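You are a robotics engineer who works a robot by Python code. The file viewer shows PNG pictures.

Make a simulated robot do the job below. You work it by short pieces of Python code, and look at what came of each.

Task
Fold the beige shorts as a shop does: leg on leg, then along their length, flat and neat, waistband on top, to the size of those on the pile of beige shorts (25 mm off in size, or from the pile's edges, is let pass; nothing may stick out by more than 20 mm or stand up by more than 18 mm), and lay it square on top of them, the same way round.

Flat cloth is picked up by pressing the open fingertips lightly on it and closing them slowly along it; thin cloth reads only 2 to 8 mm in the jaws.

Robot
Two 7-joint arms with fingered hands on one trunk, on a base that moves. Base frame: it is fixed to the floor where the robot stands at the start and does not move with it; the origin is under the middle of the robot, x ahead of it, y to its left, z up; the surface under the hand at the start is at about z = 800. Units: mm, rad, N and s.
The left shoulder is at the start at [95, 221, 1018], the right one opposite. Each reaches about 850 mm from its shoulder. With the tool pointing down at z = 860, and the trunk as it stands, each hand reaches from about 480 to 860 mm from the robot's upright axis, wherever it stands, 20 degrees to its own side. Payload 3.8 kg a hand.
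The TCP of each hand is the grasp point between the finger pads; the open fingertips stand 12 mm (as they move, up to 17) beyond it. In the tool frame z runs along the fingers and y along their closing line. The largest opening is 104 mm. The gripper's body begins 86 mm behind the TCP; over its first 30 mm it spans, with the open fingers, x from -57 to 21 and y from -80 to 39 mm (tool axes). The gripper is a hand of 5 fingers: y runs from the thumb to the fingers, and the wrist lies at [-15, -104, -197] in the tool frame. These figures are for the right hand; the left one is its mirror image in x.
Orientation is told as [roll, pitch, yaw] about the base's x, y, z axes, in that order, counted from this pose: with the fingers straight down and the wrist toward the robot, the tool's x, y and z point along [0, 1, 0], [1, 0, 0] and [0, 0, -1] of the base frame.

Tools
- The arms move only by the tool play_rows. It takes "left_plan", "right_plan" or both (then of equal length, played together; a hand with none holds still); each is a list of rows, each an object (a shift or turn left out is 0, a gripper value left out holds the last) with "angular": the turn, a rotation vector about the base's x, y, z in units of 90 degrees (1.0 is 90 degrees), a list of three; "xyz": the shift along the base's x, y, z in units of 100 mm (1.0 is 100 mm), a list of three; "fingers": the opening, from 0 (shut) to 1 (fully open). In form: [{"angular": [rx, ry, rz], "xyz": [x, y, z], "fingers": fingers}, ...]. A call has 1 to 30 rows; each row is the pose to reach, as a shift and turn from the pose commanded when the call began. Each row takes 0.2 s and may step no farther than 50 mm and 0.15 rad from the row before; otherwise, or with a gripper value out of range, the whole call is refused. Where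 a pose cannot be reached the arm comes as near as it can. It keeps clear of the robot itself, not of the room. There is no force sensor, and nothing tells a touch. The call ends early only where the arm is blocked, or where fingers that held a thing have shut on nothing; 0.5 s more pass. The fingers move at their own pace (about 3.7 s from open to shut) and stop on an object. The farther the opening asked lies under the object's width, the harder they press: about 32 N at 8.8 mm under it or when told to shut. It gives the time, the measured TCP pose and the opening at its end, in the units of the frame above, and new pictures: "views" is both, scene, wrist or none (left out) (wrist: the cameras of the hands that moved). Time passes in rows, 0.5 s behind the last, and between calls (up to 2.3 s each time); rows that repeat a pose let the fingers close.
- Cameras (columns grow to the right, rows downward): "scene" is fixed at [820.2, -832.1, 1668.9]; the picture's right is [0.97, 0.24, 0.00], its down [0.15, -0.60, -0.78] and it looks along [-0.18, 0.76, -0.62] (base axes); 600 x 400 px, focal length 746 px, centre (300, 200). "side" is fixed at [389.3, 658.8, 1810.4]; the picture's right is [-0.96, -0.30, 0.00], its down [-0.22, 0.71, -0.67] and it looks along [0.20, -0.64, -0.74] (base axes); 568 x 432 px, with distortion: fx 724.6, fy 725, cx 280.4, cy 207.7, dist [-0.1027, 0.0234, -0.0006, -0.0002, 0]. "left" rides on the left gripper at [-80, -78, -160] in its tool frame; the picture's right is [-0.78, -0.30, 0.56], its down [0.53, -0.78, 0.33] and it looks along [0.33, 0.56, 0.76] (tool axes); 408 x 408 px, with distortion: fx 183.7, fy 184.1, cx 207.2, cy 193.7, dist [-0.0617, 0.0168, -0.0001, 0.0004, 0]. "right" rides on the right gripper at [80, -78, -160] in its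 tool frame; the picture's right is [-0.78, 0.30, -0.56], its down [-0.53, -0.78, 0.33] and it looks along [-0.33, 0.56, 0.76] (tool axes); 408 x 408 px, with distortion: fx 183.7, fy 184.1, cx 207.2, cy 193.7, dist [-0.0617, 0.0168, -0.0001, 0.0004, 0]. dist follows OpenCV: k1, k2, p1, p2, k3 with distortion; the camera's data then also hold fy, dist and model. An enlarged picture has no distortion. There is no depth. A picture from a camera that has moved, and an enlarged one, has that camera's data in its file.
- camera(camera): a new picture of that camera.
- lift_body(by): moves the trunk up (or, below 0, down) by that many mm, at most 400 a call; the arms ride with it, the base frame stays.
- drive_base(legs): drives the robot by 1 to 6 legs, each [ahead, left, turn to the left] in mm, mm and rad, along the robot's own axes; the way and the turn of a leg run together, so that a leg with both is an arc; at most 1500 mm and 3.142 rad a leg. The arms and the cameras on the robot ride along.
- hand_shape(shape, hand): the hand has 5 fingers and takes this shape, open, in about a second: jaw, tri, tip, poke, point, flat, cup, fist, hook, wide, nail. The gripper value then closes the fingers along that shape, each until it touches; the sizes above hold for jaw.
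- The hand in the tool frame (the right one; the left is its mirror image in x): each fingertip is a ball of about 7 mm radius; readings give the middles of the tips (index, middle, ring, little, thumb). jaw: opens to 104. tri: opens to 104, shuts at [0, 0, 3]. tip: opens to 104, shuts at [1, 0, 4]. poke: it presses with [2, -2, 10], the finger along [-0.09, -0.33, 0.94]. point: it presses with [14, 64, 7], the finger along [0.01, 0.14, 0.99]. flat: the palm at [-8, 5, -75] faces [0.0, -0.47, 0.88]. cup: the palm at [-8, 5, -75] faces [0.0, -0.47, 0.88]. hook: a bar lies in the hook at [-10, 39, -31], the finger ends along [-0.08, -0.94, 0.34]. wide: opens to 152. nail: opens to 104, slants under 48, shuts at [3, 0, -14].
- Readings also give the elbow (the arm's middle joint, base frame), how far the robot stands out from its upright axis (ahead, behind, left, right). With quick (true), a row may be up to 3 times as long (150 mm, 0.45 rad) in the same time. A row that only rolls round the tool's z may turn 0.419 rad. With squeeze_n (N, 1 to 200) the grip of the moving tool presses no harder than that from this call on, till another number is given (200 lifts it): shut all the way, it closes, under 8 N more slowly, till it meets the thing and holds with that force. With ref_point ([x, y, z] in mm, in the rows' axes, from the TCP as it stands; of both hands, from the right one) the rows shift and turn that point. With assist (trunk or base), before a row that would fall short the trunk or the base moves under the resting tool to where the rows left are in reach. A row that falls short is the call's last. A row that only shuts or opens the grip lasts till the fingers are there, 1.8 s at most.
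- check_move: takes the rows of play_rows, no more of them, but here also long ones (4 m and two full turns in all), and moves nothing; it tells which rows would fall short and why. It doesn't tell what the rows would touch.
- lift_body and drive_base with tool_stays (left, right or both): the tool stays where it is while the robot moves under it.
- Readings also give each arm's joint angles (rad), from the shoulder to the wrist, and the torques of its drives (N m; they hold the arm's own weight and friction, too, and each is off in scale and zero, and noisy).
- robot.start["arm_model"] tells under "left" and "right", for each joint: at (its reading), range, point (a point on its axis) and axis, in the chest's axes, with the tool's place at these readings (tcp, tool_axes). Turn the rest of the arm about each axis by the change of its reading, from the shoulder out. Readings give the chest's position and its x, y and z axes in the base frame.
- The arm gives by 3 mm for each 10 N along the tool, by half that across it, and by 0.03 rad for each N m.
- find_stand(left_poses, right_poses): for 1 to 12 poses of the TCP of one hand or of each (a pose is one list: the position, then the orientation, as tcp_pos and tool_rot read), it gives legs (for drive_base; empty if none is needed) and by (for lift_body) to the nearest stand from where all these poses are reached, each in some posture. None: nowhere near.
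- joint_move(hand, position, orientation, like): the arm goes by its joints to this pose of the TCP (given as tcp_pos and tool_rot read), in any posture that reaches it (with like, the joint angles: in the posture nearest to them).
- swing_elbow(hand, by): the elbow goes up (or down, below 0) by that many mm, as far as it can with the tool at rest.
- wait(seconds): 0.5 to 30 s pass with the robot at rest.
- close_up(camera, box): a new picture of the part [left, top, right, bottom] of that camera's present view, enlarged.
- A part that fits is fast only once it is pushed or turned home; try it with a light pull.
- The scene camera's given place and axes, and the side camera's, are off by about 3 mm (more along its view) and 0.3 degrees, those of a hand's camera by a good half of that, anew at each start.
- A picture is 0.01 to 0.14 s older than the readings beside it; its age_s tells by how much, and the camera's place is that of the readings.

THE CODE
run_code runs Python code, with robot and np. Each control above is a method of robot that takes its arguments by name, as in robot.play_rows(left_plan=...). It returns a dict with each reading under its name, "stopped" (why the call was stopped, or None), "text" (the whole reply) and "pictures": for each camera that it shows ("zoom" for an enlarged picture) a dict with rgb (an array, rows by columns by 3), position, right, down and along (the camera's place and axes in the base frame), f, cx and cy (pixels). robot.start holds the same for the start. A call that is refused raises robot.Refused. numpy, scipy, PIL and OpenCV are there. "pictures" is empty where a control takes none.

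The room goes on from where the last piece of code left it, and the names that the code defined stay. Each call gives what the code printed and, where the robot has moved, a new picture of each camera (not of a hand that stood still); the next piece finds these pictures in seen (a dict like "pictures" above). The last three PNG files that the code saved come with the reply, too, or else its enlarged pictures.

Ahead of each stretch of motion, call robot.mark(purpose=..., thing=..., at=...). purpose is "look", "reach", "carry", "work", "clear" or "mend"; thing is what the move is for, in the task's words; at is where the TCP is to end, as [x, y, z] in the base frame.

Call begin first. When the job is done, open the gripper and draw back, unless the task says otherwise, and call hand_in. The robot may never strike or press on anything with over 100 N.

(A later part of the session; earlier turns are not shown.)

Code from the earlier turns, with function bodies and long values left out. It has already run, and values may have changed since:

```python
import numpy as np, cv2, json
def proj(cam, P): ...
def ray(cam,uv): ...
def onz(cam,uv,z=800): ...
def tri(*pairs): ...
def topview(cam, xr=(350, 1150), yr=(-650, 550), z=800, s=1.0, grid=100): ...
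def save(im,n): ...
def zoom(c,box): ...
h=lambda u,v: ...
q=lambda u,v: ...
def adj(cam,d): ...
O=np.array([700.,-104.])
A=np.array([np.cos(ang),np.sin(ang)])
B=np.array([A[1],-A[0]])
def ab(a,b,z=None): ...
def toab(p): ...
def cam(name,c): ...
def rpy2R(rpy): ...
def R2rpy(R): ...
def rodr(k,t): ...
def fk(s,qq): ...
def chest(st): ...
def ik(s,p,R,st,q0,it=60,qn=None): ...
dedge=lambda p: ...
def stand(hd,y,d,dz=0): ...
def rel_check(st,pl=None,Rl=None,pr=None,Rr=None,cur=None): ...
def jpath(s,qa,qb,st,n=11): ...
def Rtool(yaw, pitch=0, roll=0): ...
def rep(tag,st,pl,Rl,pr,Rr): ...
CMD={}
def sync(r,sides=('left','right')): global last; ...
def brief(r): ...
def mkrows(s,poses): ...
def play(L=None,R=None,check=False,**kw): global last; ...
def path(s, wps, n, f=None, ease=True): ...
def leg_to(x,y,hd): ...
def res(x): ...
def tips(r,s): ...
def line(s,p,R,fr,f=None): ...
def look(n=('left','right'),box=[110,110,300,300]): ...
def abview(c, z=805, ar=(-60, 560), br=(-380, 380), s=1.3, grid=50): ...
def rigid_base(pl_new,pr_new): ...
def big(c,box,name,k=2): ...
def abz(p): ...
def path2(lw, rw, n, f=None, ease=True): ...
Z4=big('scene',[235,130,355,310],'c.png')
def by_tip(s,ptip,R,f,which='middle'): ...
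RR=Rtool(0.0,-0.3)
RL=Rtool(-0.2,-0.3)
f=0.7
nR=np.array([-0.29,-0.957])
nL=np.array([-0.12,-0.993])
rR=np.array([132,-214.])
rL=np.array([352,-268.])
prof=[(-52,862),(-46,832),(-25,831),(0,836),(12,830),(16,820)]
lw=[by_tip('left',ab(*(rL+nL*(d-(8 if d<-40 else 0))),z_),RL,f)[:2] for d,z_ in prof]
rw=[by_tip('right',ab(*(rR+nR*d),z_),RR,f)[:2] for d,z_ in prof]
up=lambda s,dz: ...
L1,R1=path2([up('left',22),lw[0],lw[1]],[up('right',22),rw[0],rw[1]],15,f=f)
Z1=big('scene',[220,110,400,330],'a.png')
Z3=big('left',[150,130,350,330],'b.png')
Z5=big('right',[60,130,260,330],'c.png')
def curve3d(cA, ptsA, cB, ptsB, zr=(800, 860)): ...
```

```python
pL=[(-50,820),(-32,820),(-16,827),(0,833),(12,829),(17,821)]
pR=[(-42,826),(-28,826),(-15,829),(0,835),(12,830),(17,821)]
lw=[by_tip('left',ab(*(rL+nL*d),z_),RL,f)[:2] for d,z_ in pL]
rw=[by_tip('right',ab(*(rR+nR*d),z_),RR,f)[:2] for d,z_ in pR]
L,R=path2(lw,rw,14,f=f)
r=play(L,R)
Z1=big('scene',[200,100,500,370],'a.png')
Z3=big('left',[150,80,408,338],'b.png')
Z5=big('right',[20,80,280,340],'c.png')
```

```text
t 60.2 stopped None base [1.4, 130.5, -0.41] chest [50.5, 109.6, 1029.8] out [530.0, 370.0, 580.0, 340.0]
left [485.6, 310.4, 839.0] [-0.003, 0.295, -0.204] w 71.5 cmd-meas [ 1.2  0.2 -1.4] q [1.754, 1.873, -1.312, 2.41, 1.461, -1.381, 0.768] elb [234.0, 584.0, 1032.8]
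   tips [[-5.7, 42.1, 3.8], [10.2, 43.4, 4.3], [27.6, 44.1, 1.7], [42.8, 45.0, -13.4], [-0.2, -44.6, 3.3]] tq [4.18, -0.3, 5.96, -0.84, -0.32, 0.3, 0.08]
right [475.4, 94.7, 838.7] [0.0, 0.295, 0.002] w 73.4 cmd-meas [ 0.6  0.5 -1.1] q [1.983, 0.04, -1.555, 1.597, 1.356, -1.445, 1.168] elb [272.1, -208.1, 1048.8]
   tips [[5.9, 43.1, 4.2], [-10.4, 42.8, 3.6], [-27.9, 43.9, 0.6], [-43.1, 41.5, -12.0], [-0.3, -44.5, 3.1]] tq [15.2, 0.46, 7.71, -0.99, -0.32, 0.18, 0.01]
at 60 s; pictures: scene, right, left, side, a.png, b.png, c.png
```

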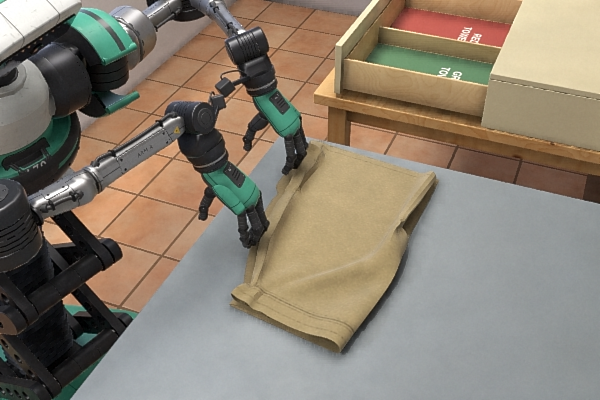

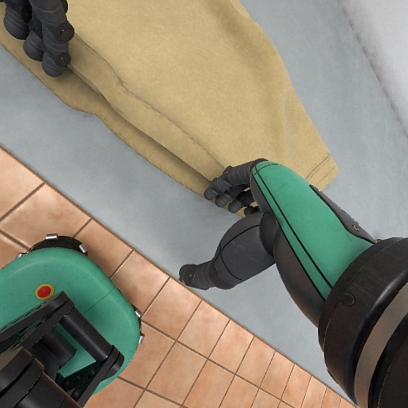

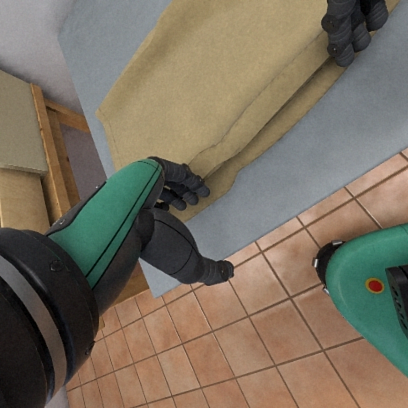

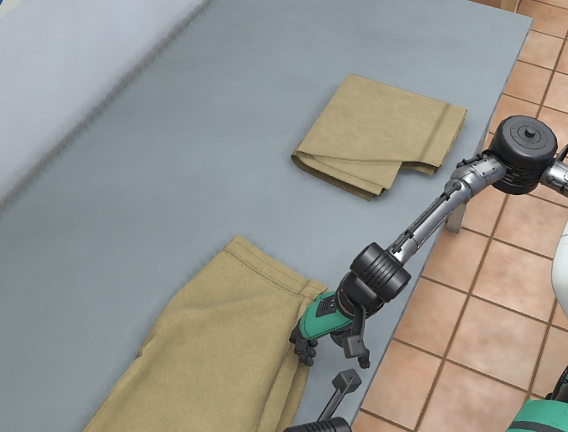

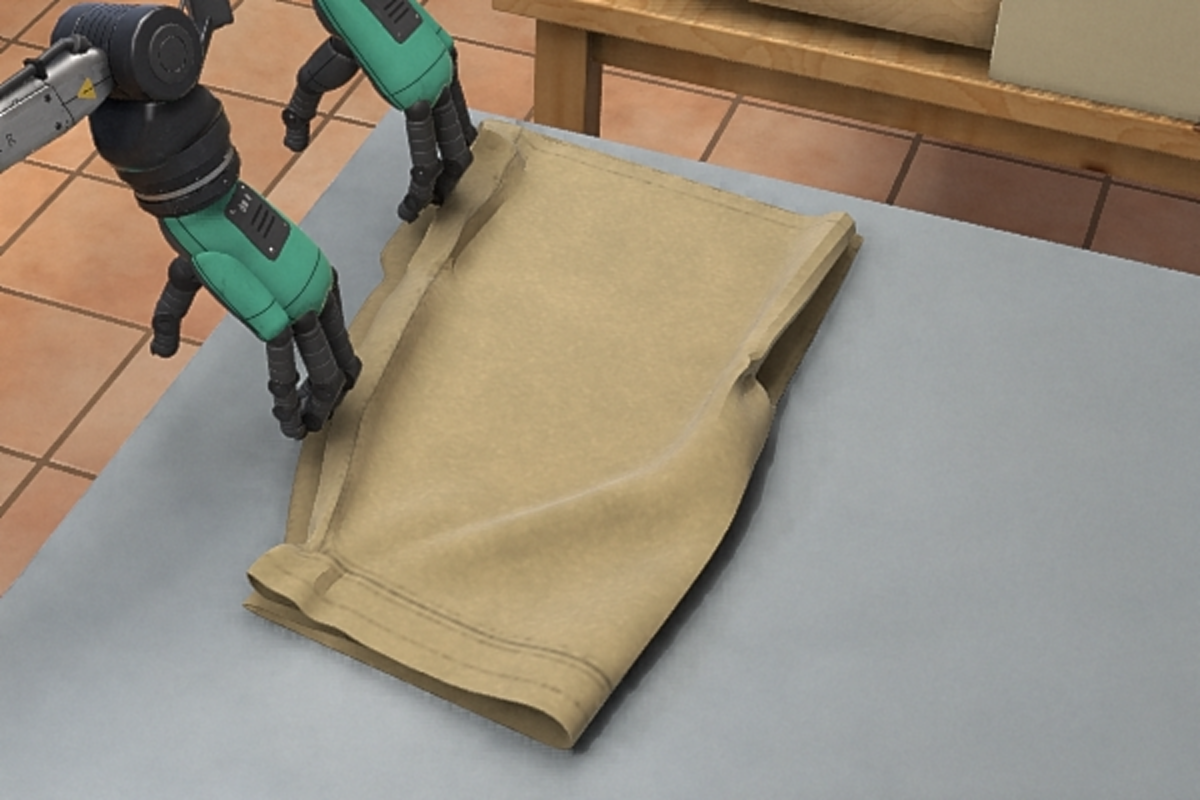

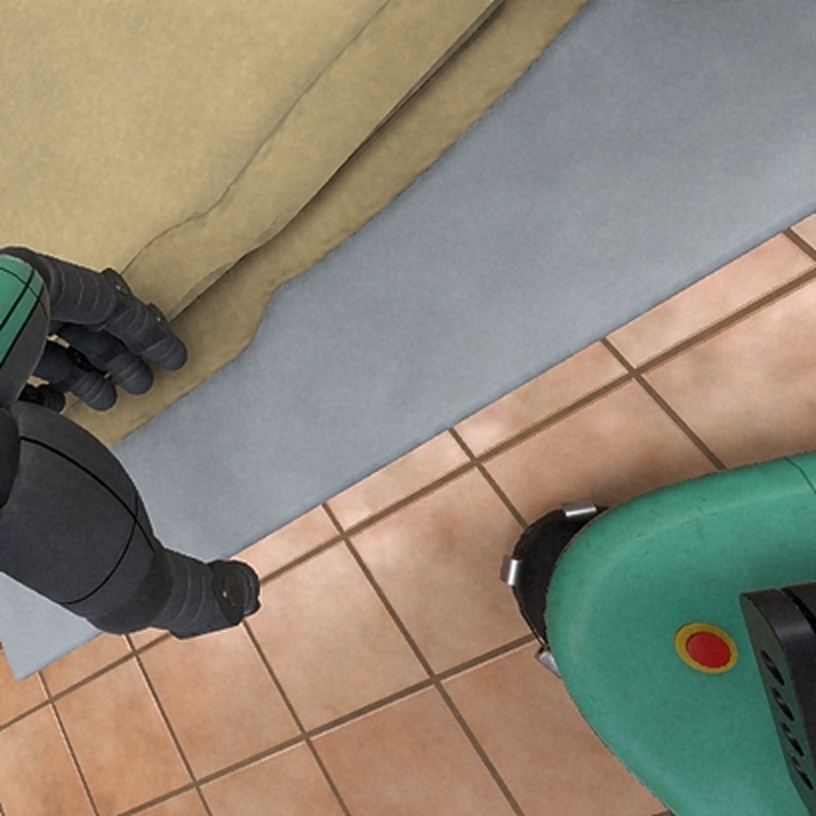

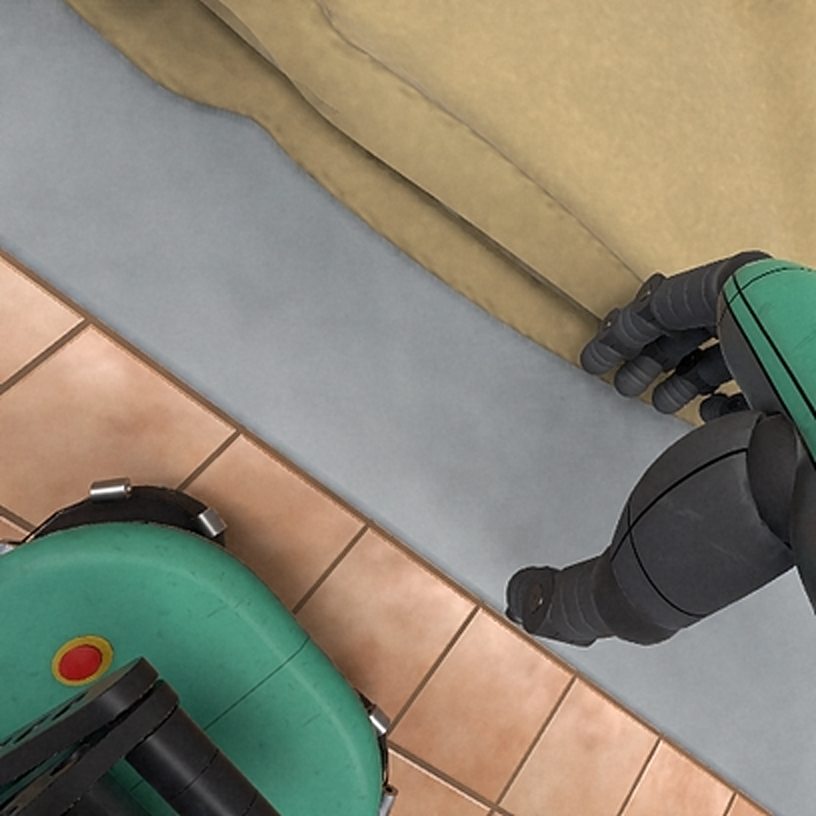

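```python
Z4b=zoom('scene',[235,130,355,310])
a_=Z4['rgb'].astype(float); b_=Z4b['rgb'].astype(float)
d_=np.clip(128+3*(cv2.GaussianBlur(b_,(0,0),1).mean(2)-cv2.GaussianBlur(a_,(0,0),1).mean(2)),0,255).astype(np.uint8)
save(cv2.resize(d_,None,fx=2,fy=2),'a.png')
Z6=big('scene',[225,255,365,360],'b.png')
Z7=big('scene',[360,160,460,280],'c.png')
```

```text
at 60 s; pictures: a.png, b.png, c.png
```

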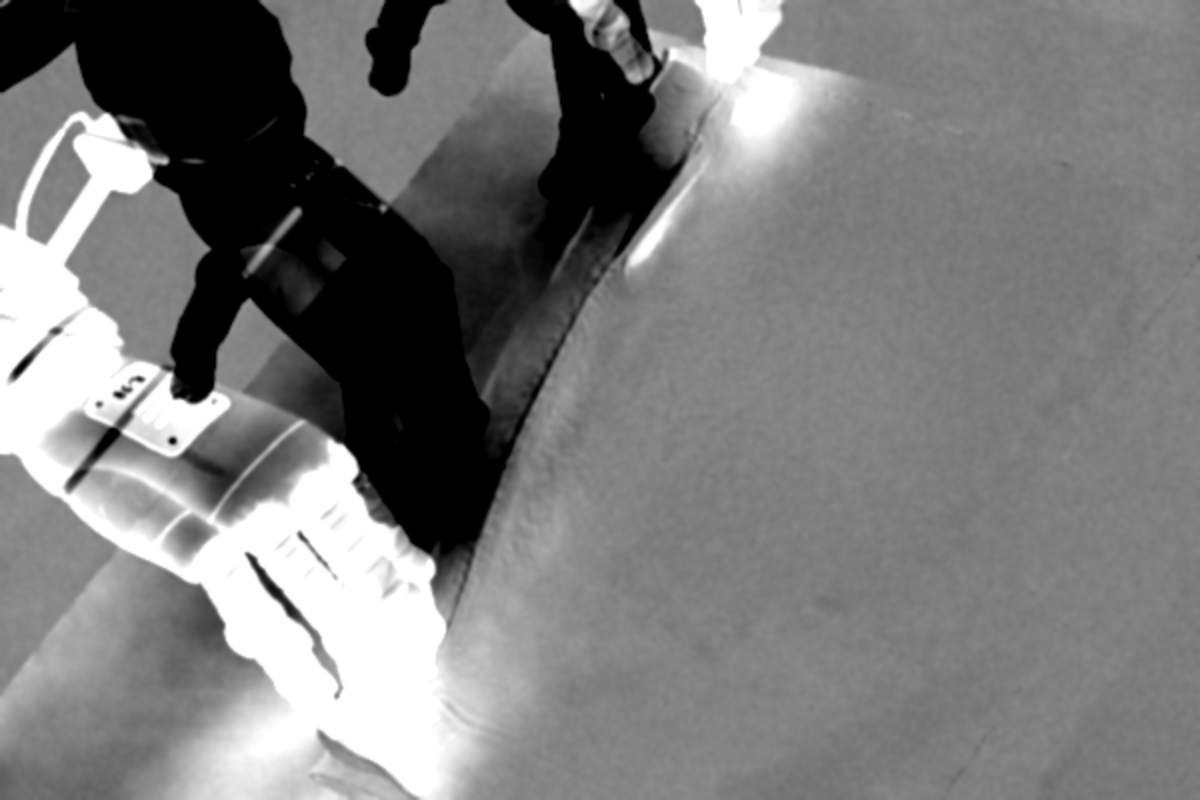

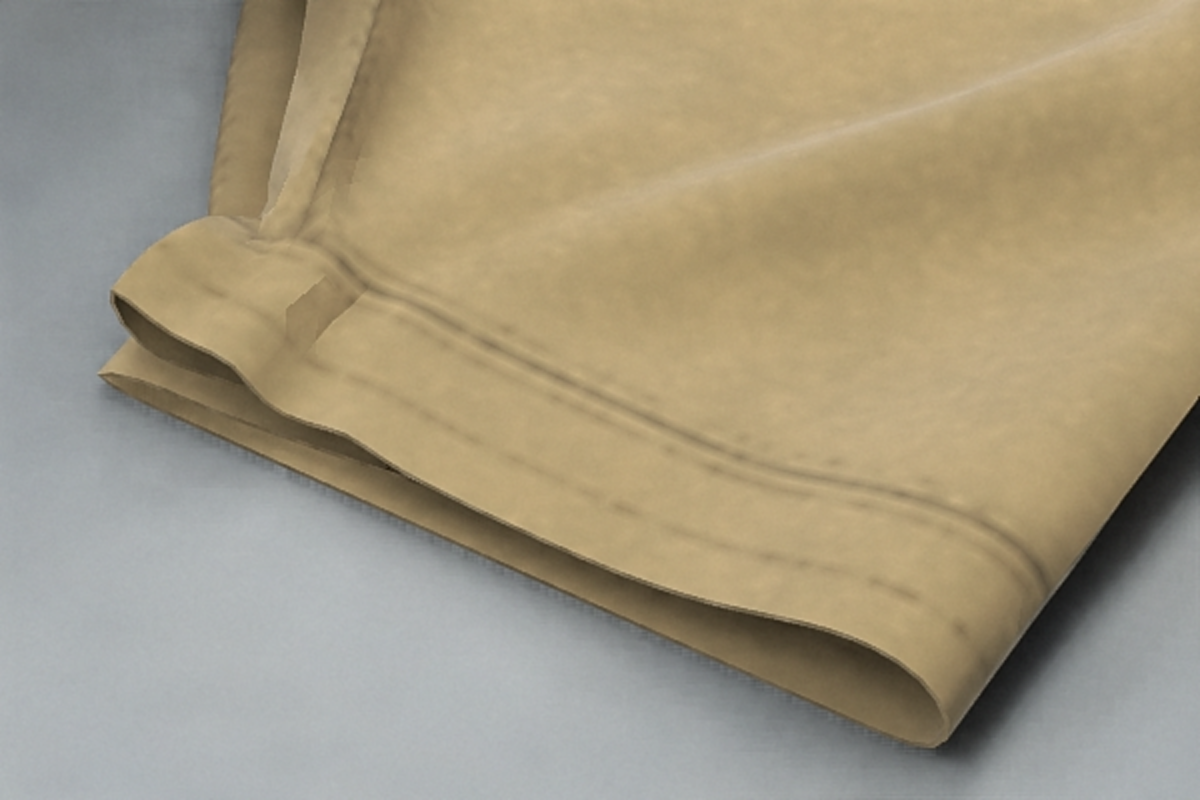

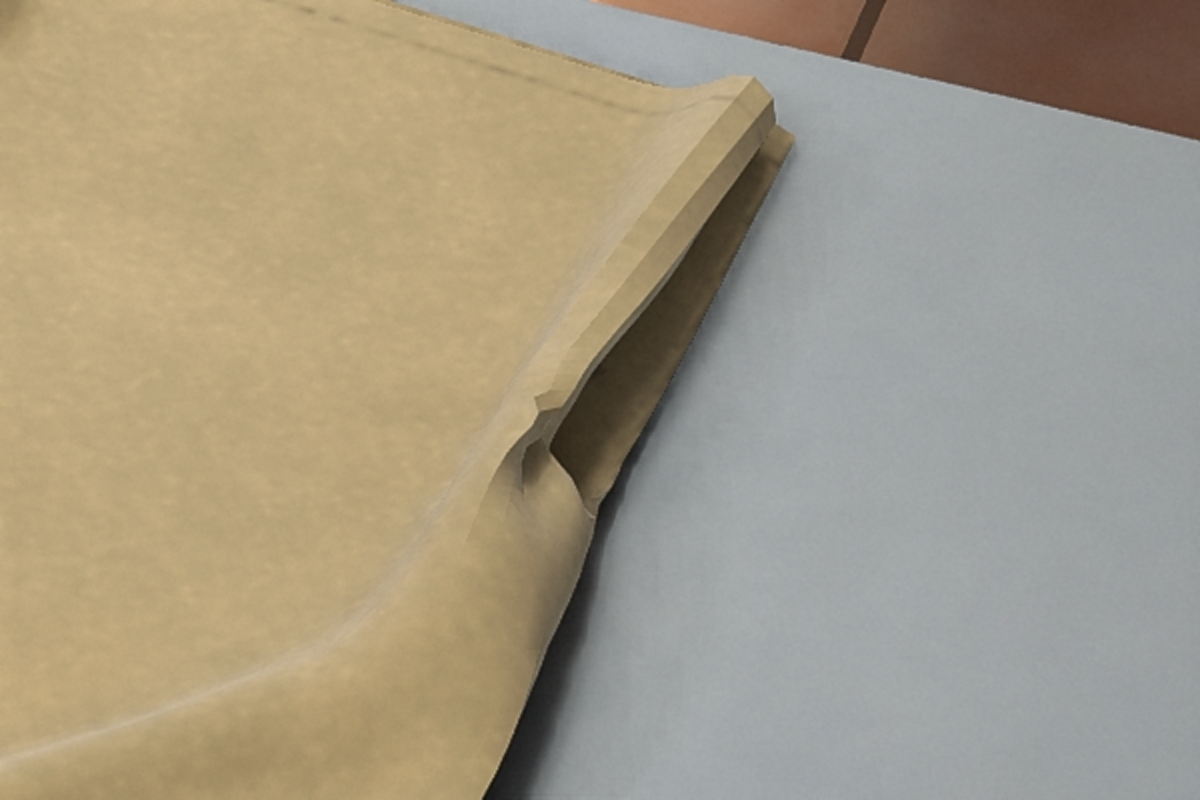

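```python
from scipy.ndimage import gaussian_filter, median_filter
import matplotlib; matplotlib.use('Agg')
```

```text
Traceback (most recent call last):
  File "code41", line 3, in <module>
    import matplotlib; matplotlib.use('Agg')
    ^^^^^^^^^^^^^^^^^
ModuleNotFoundError: No module named 'matplotlib'
at 60 s; pictures: none, as the robot has not moved
```

```python
from scipy.ndimage import gaussian_filter, median_filter
def grid_ab(ar,br,s):
    bs=np.arange(br[1],br[0],-1/s); as_=np.arange(ar[1],ar[0],-1/s)
    Bb,Aa=np.meshgrid(bs,as_,indexing='ij'); return O+Aa[...,None]*A+Bb[...,None]*B
def warp(cams,XY,z):
    out=np.zeros(XY.shape[:2],np.float32); ok=np.zeros(XY.shape[:2],bool)
    P=np.concatenate([XY,np.broadcast_to(np.asarray(z,float)[...,None] if np.ndim(z) else z,XY.shape[:2]+(1,))],-1)
    for c in cams:
        if 'g' not in c: c['g']=cv2.GaussianBlur(np.log(c['rgb'].astype(np.float32)[...,:2].mean(2)+5),(0,0),0.8)
        uv=proj(c,P).astype(np.float32); H,W=c['g'].shape
        m=(uv[...,0]>3)&(uv[...,0]<W-4)&(uv[...,1]>3)&(uv[...,1]<H-4)&~ok
        w=cv2.remap(c['g'],uv[...,0],uv[...,1],cv2.INTER_LINEAR); out[m]=w[m]; ok|=m
    return out,ok
def sweep(cA,cB,XY,zs,s,win=5,hp=3.0):
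    sc=[]
    G=lambda x,sg:cv2.GaussianBlur(x,(0,0),sg*s)
    for z_ in zs:
        a,oa=warp(cA,XY,z_); b,ob=warp(cB,XY,z_)
        a=np.clip(G(a,0.6)-G(a,hp),-.03,.03); b=np.clip(G(b,0.6)-G(b,hp),-.03,.03)
        n=G(a*b,win)/np.sqrt(G(a*a,win)*G(b*b,win)+1e-14); n[~(oa&ob)]=-1; sc.append(n)
    sc=np.array(sc); k=sc.argmax(0); return np.asarray(zs)[k],sc.max(0)
def colorize(H,C,lo,hi,th=0.45):
    im=cv2.applyColorMap(np.clip((H-lo)/(hi-lo)*255,0,255).astype(np.uint8),cv2.COLORMAP_JET)[...,::-1].copy(); im[C<th]=40; return im
def tiles(c,box,nx,ny,name=None):
    out=[];w=(box[2]-box[0])/nx;h_=(box[3]-box[1])/ny
    for i in range(nx):
        for j in range(ny):
            Z=zoom(c,[int(max(0,box[0]+i*w-4)),int(max(0,box[1]+j*h_-4)),int(min(box[2],box[0]+(i+1)*w+4)),int(min(box[3],box[1]+(j+1)*h_+4))])
            out.append(cam(c,Z) if c in('scene','side') else Z)
    return out
TS=tiles('scene',[225,135,445,360],2,2); TD=tiles('side',[80,228,335,432],2,2)
s_=1.5; XY=grid_ab((-20,400),(-300,40),s_)
H,C=sweep(TS,TD,XY,np.arange(798,846,1.0),s_)
save(np.hstack([colorize(H,C,800,845),abview(cam('scene',seen['scene']),z=812,ar=(-20,400),br=(-300,40),s=s_)]),'a.png')
for b in range(20,-300,-20):
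    print(b,[int(H[int((40-b)*s_),int((400-a)*s_)]) if C[int((40-b)*s_),int((400-a)*s_)]>0.45 else 0 for a in range(380,0,-30)])
```

```text
20 [0, 804, 0, 805, 821, 816, 822, 820, 819, 818, 817, 816, 815]
0 [839, 0, 0, 813, 816, 802, 822, 821, 0, 822, 0, 826, 812]
-20 [825, 832, 837, 0, 0, 0, 0, 0, 812, 0, 0, 824, 0]
-40 [844, 839, 837, 0, 799, 0, 0, 0, 819, 811, 0, 0, 0]
-60 [0, 811, 811, 811, 811, 811, 811, 0, 827, 0, 811, 814, 815]
-80 [0, 811, 811, 811, 811, 811, 811, 811, 0, 822, 0, 813, 814]
-100 [0, 811, 811, 811, 811, 811, 811, 811, 811, 0, 818, 813, 814]
-120 [0, 0, 811, 811, 811, 810, 811, 811, 811, 814, 816, 814, 815]
-140 [0, 0, 811, 811, 811, 811, 811, 810, 811, 0, 0, 815, 814]
-160 [0, 0, 0, 811, 811, 811, 810, 811, 811, 0, 823, 0, 823]
-180 [0, 0, 0, 811, 810, 811, 811, 811, 0, 812, 832, 0, 829]
-200 [0, 0, 0, 0, 811, 0, 820, 832, 832, 0, 0, 818, 0]
-220 [0, 0, 0, 0, 829, 832, 833, 0, 0, 0, 842, 0, 0]
-240 [0, 0, 0, 0, 828, 821, 0, 831, 812, 804, 805, 0, 0]
-260 [0, 0, 0, 0, 845, 836, 842, 0, 0, 0, 0, 0, 0]
-280 [0, 0, 0, 0, 0, 0, 0, 0, 0, 0, 0, 0, 0]
at 60 s; pictures: a.png
```

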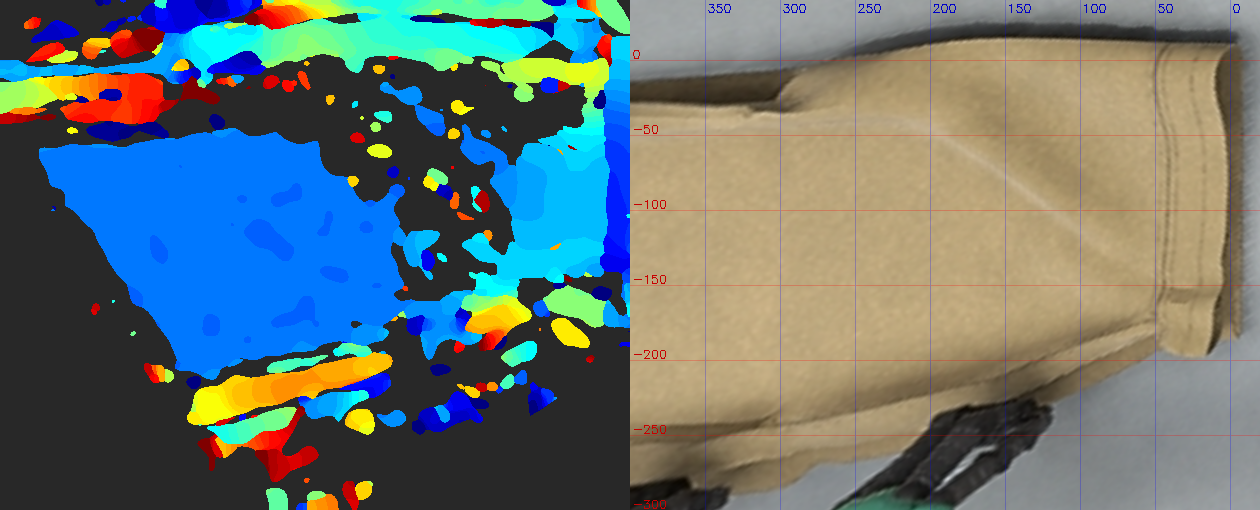

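```python
pL=[(5,848),(-40,846),(-54,830),(-54,813.5)]
pR=[(5,852),(-36,852),(-47,834),(-47,813.5)]
lw=[by_tip('left',ab(*(rL+nL*d),z_),RL,f)[:2] for d,z_ in pL]
rw=[by_tip('right',ab(*(rR+nR*d),z_),RR,f)[:2] for d,z_ in pR]
L,R=path2(lw,rw,11,f=f)
for d in (2,6,11,16,19,20):
    L.append(by_tip('left',ab(*(rL+nL*(-54+d)),813.5),RL,f)); R.append(by_tip('right',ab(*(rR+nR*(-47+d)),813.5),RR,f))
r=play(L,R)
Z1=big('scene',[200,100,500,370],'a.png')
Z3=big('left',[150,80,408,338],'b.png')
Z5=big('right',[20,80,280,340],'c.png')
```

```text
t 63.9 stopped None base [1.5, 130.6, -0.41] chest [51.1, 109.4, 1028.4] out [570.0, 370.0, 580.0, 340.0]
left [535.9, 301.7, 831.7] [-0.002, 0.298, -0.204] w 71.5 cmd-meas [ 1.1  0.1 -1.6] q [1.681, 1.714, -1.271, 2.232, 1.422, -1.375, 0.747] elb [278.9, 570.9, 1028.1]
   tips [[-5.7, 42.1, 3.8], [10.2, 43.4, 4.3], [27.6, 44.1, 1.7], [42.8, 45.0, -13.4], [-0.2, -44.6, 3.3]] tq [6.1, 1.16, 6.48, -0.44, -0.22, 0.25, 0.06]
right [518.7, 95.2, 831.0] [0.0, 0.299, 0.002] w 73.4 cmd-meas [ 1.3  0.  -0.9] q [1.963, -0.045, -1.56, 1.384, 1.354, -1.412, 1.042] elb [280.1, -184.1, 1041.0]
   tips [[5.9, 43.1, 4.2], [-10.4, 42.8, 3.6], [-27.9, 43.9, 0.6], [-43.1, 41.5, -12.0], [-0.3, -44.5, 3.1]] tq [16.11, 0.92, 7.47, -1.08, -0.21, 0.2, -0.02]
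at 64 s; pictures: scene, right, left, side, a.png, b.png, c.png
```

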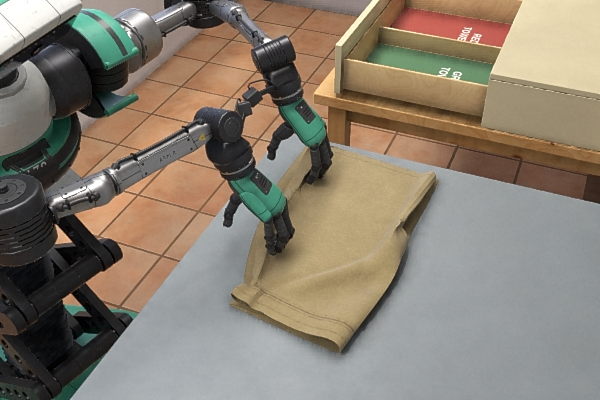

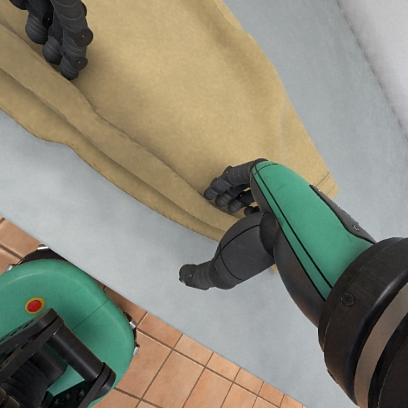

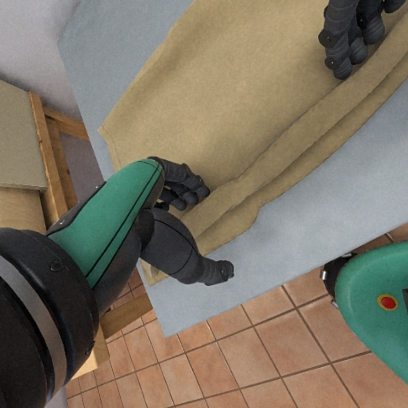

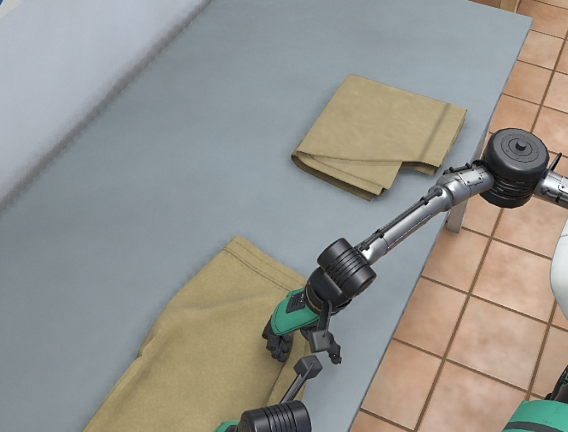

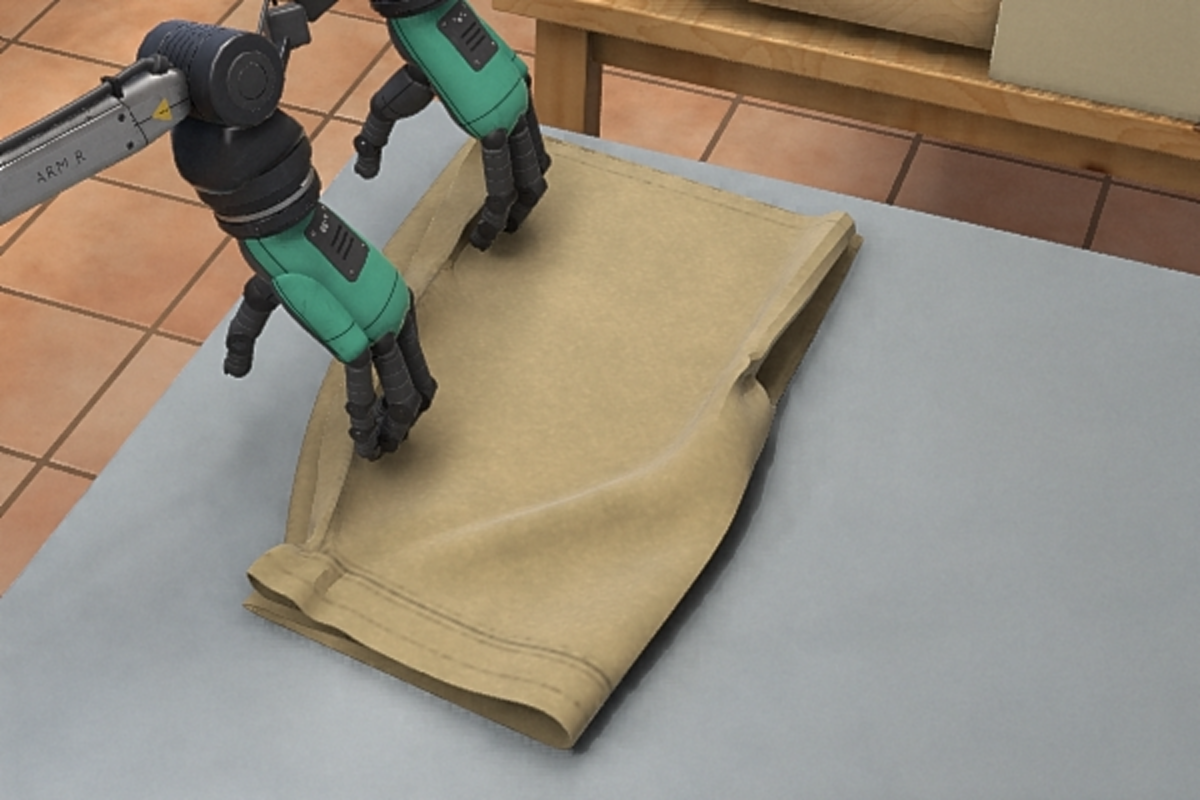

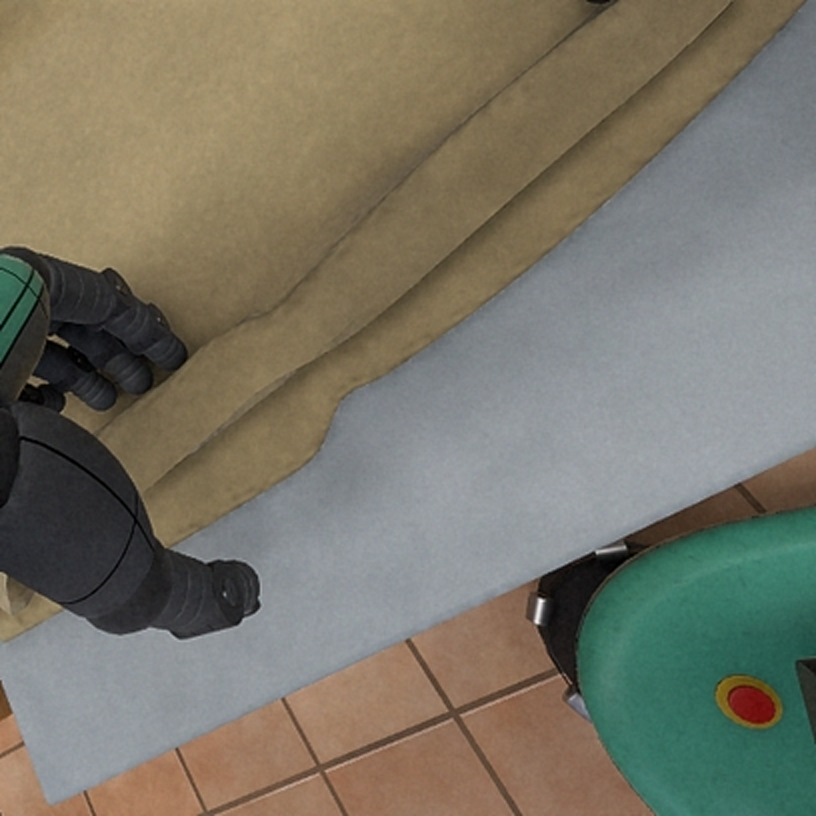

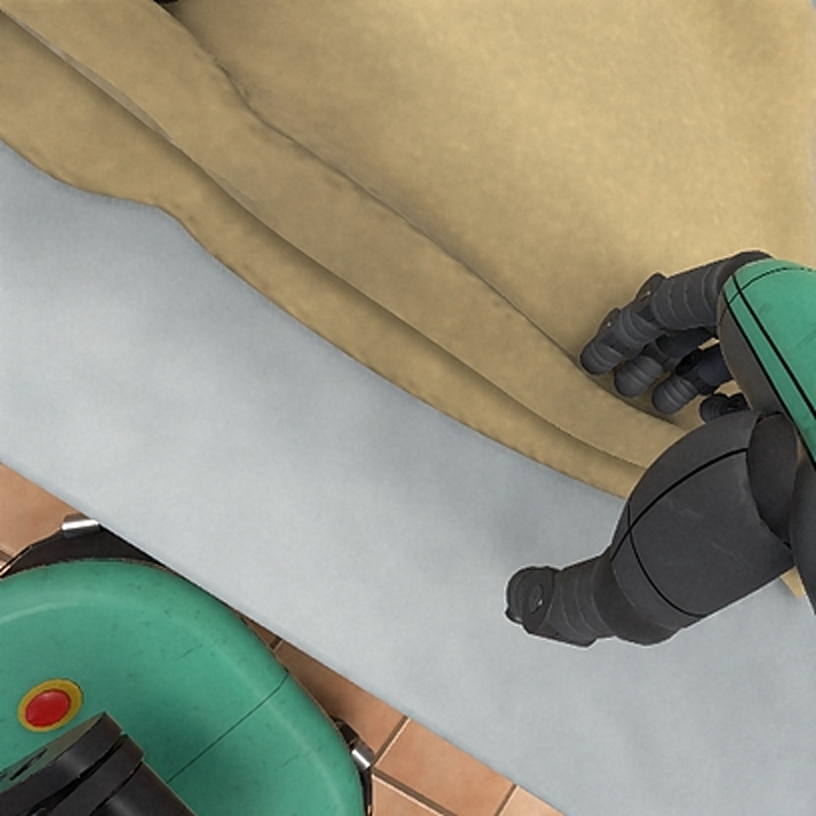

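```python
L=[];R=[]
for d,z_ in ((20,811.5),(20,810.5),(22,810.5),(26,810.5),(30,810.5),(33,810.5),(35,810.5)):
    L.append(by_tip('left',ab(*(rL+nL*(-54+d)),z_),RL,f)); R.append(by_tip('right',ab(*(rR+nR*(-47+d)),z_),RR,f))
r=play(L,R)
Z1=big('scene',[200,100,500,370],'a.png')
Z3=big('left',[150,80,408,338],'b.png')
Z5=big('right',[20,80,280,340],'c.png')
```

```text
t 65.8 stopped None base [1.4, 130.6, -0.41] chest [51.0, 109.4, 1028.4] out [560.0, 370.0, 580.0, 340.0]
left [520.8, 304.7, 828.3] [-0.002, 0.297, -0.202] w 71.8 cmd-meas [ 1.4 -0.3 -1.2] q [1.67, 1.766, -1.274, 2.288, 1.426, -1.356, 0.757] elb [265.0, 576.0, 1031.0]
   tips [[-5.7, 42.1, 3.8], [10.2, 43.4, 4.3], [27.6, 44.1, 1.7], [42.8, 45.0, -13.4], [-0.2, -44.6, 3.3]] tq [5.3, 1.26, 6.11, -0.5, -0.16, 0.23, 0.02]
right [503.8, 94.8, 828.2] [0.0, 0.299, 0.002] w 73.6 cmd-meas [ 1.2  0.4 -1.1] q [1.958, -0.012, -1.562, 1.463, 1.342, -1.421, 1.087] elb [278.0, -194.1, 1039.9]
   tips [[5.9, 43.1, 4.2], [-11.5, 44.7, 4.3], [-27.9, 43.9, 0.6], [-43.1, 41.5, -12.0], [-0.3, -44.5, 3.1]] tq [15.67, 0.83, 7.5, -0.91, -0.09, 0.03, -0.03]
at 66 s; pictures: scene, right, left, side, a.png, b.png, c.png
```

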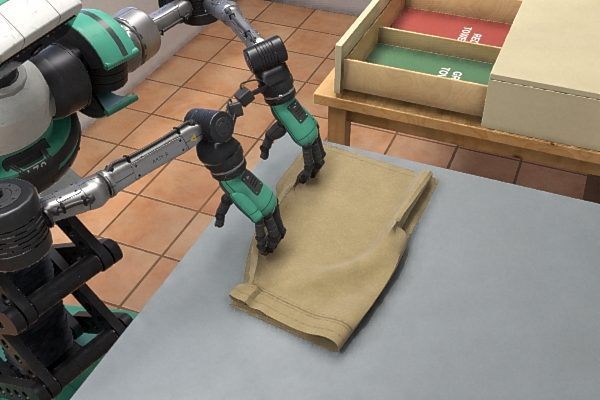

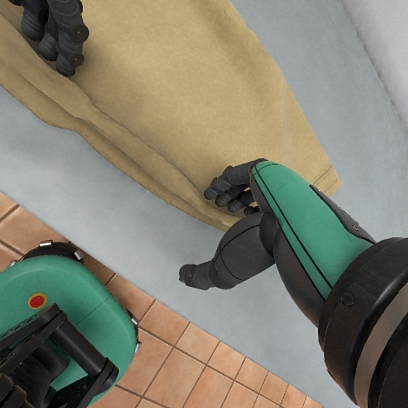

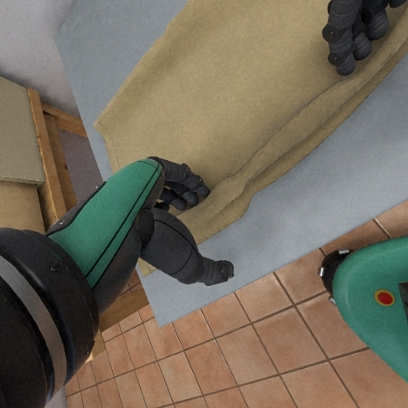

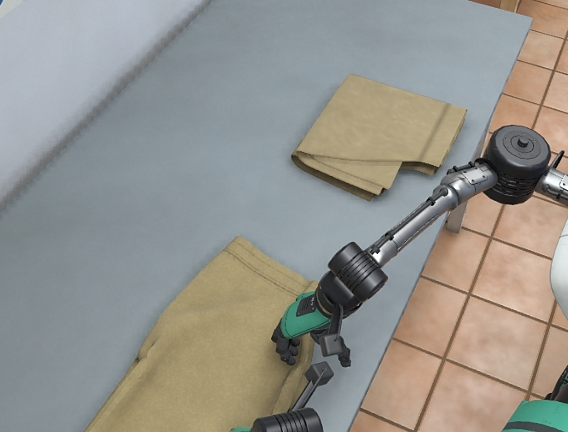

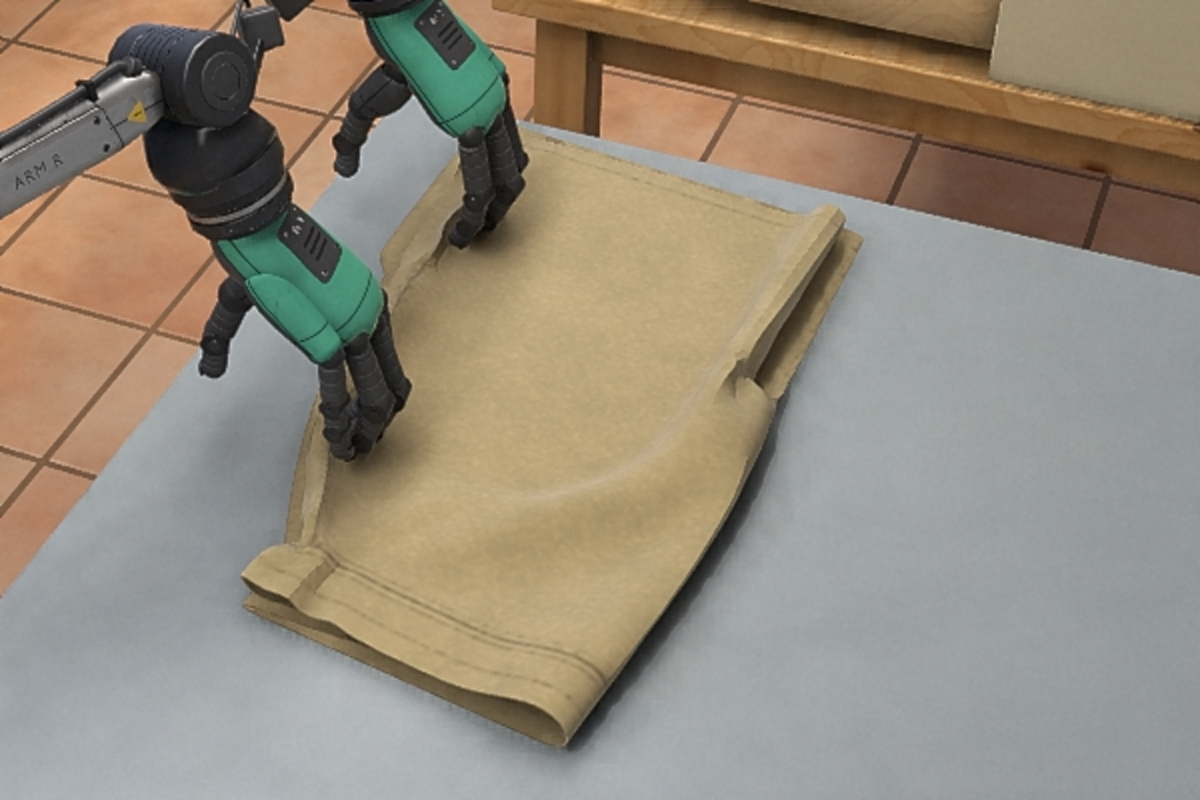

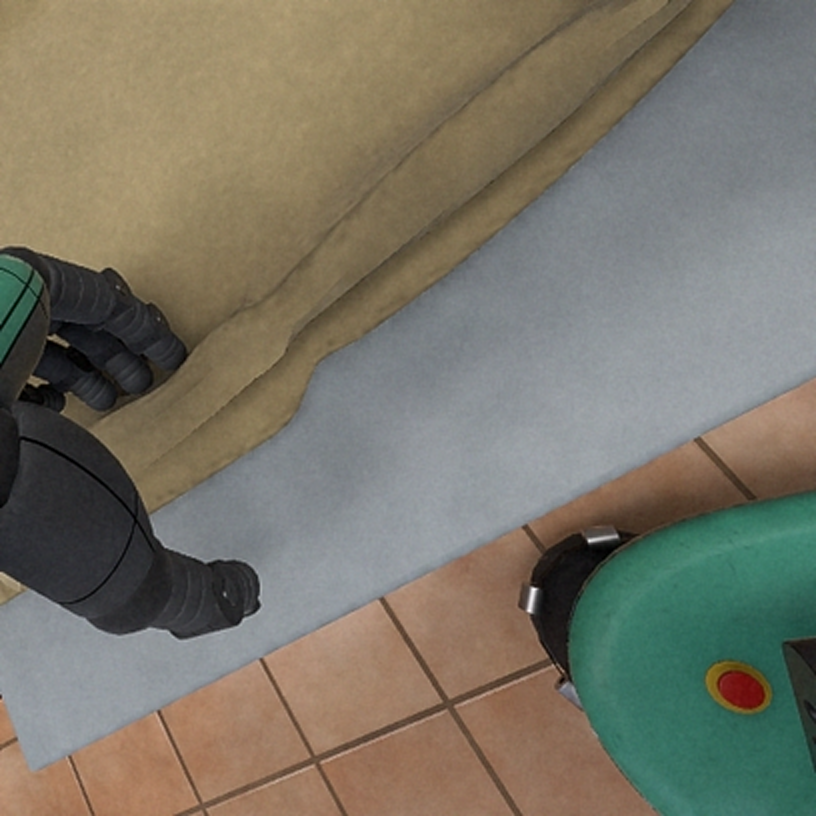

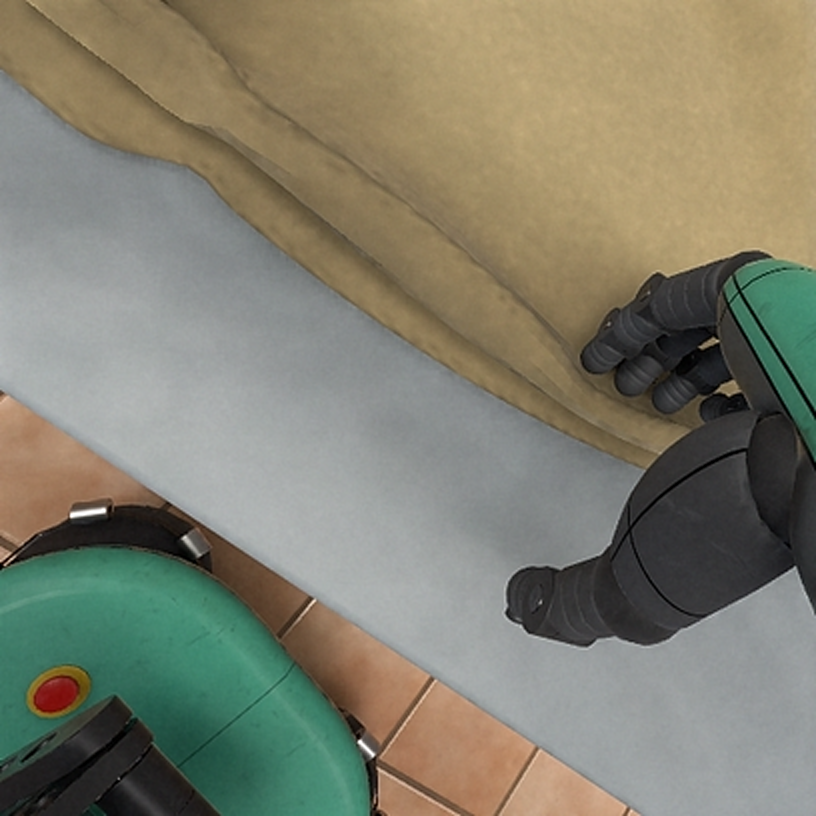

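```python
TS2=tiles('scene',[225,135,445,360],2,2)
XY=grid_ab((-20,500),(-300,40),1.5)
a,_=warp(TS,XY,811); b,_=warp(TS2,XY,811)
G=lambda x,sg:cv2.GaussianBlur(x,(0,0),sg)
a=np.clip(G(a,0.9)-G(a,4.5),-.03,.03); b=np.clip(G(b,0.9)-G(b,4.5),-.03,.03)
for (aa,bb) in [(440,-120),(350,-90),(350,-160),(250,-90),(250,-170),(170,-150),(100,-50),(25,-80)]:
    r0=int((40-bb)*1.5);c0=int((500-aa)*1.5); T=a[r0-25:r0+25,c0-25:c0+25]; S_=b[max(0,r0-65):r0+65,max(0,c0-65):c0+65]
    m=cv2.matchTemplate(S_,T,cv2.TM_CCOEFF_NORMED); _,mx,_,loc=cv2.minMaxLoc(m)
    print(aa,bb,'da',round(-(loc[0]+max(0,c0-65)+25-c0)/1.5,1),'db',round(-(loc[1]+max(0,r0-65)+25-r0)/1.5,1),round(mx,2))
Z7b=zoom('scene',[360,160,460,280]); save(np.hstack([Z7['rgb'][:,170:450],Z7b['rgb'][:,170:450]]).repeat(2,0).repeat(2,1),'a.png')
Z8=big('left',[70,60,170,190],'b.png',2.5)
Z9=big('side',[80,300,200,432],'c.png')
```

```text
440 -120 da -1.3 db -9.3 0.95
350 -90 da -2.0 db -10.0 0.88
350 -160 da -1.3 db -10.7 0.89
250 -90 da -1.3 db -10.7 0.87
250 -170 da -1.3 db -11.3 0.84
170 -150 da -2.0 db -11.3 0.85
100 -50 da 1.3 db -5.3 0.79
25 -80 da 1.3 db -5.3 0.94
at 66 s; pictures: a.png, b.png, c.png
```

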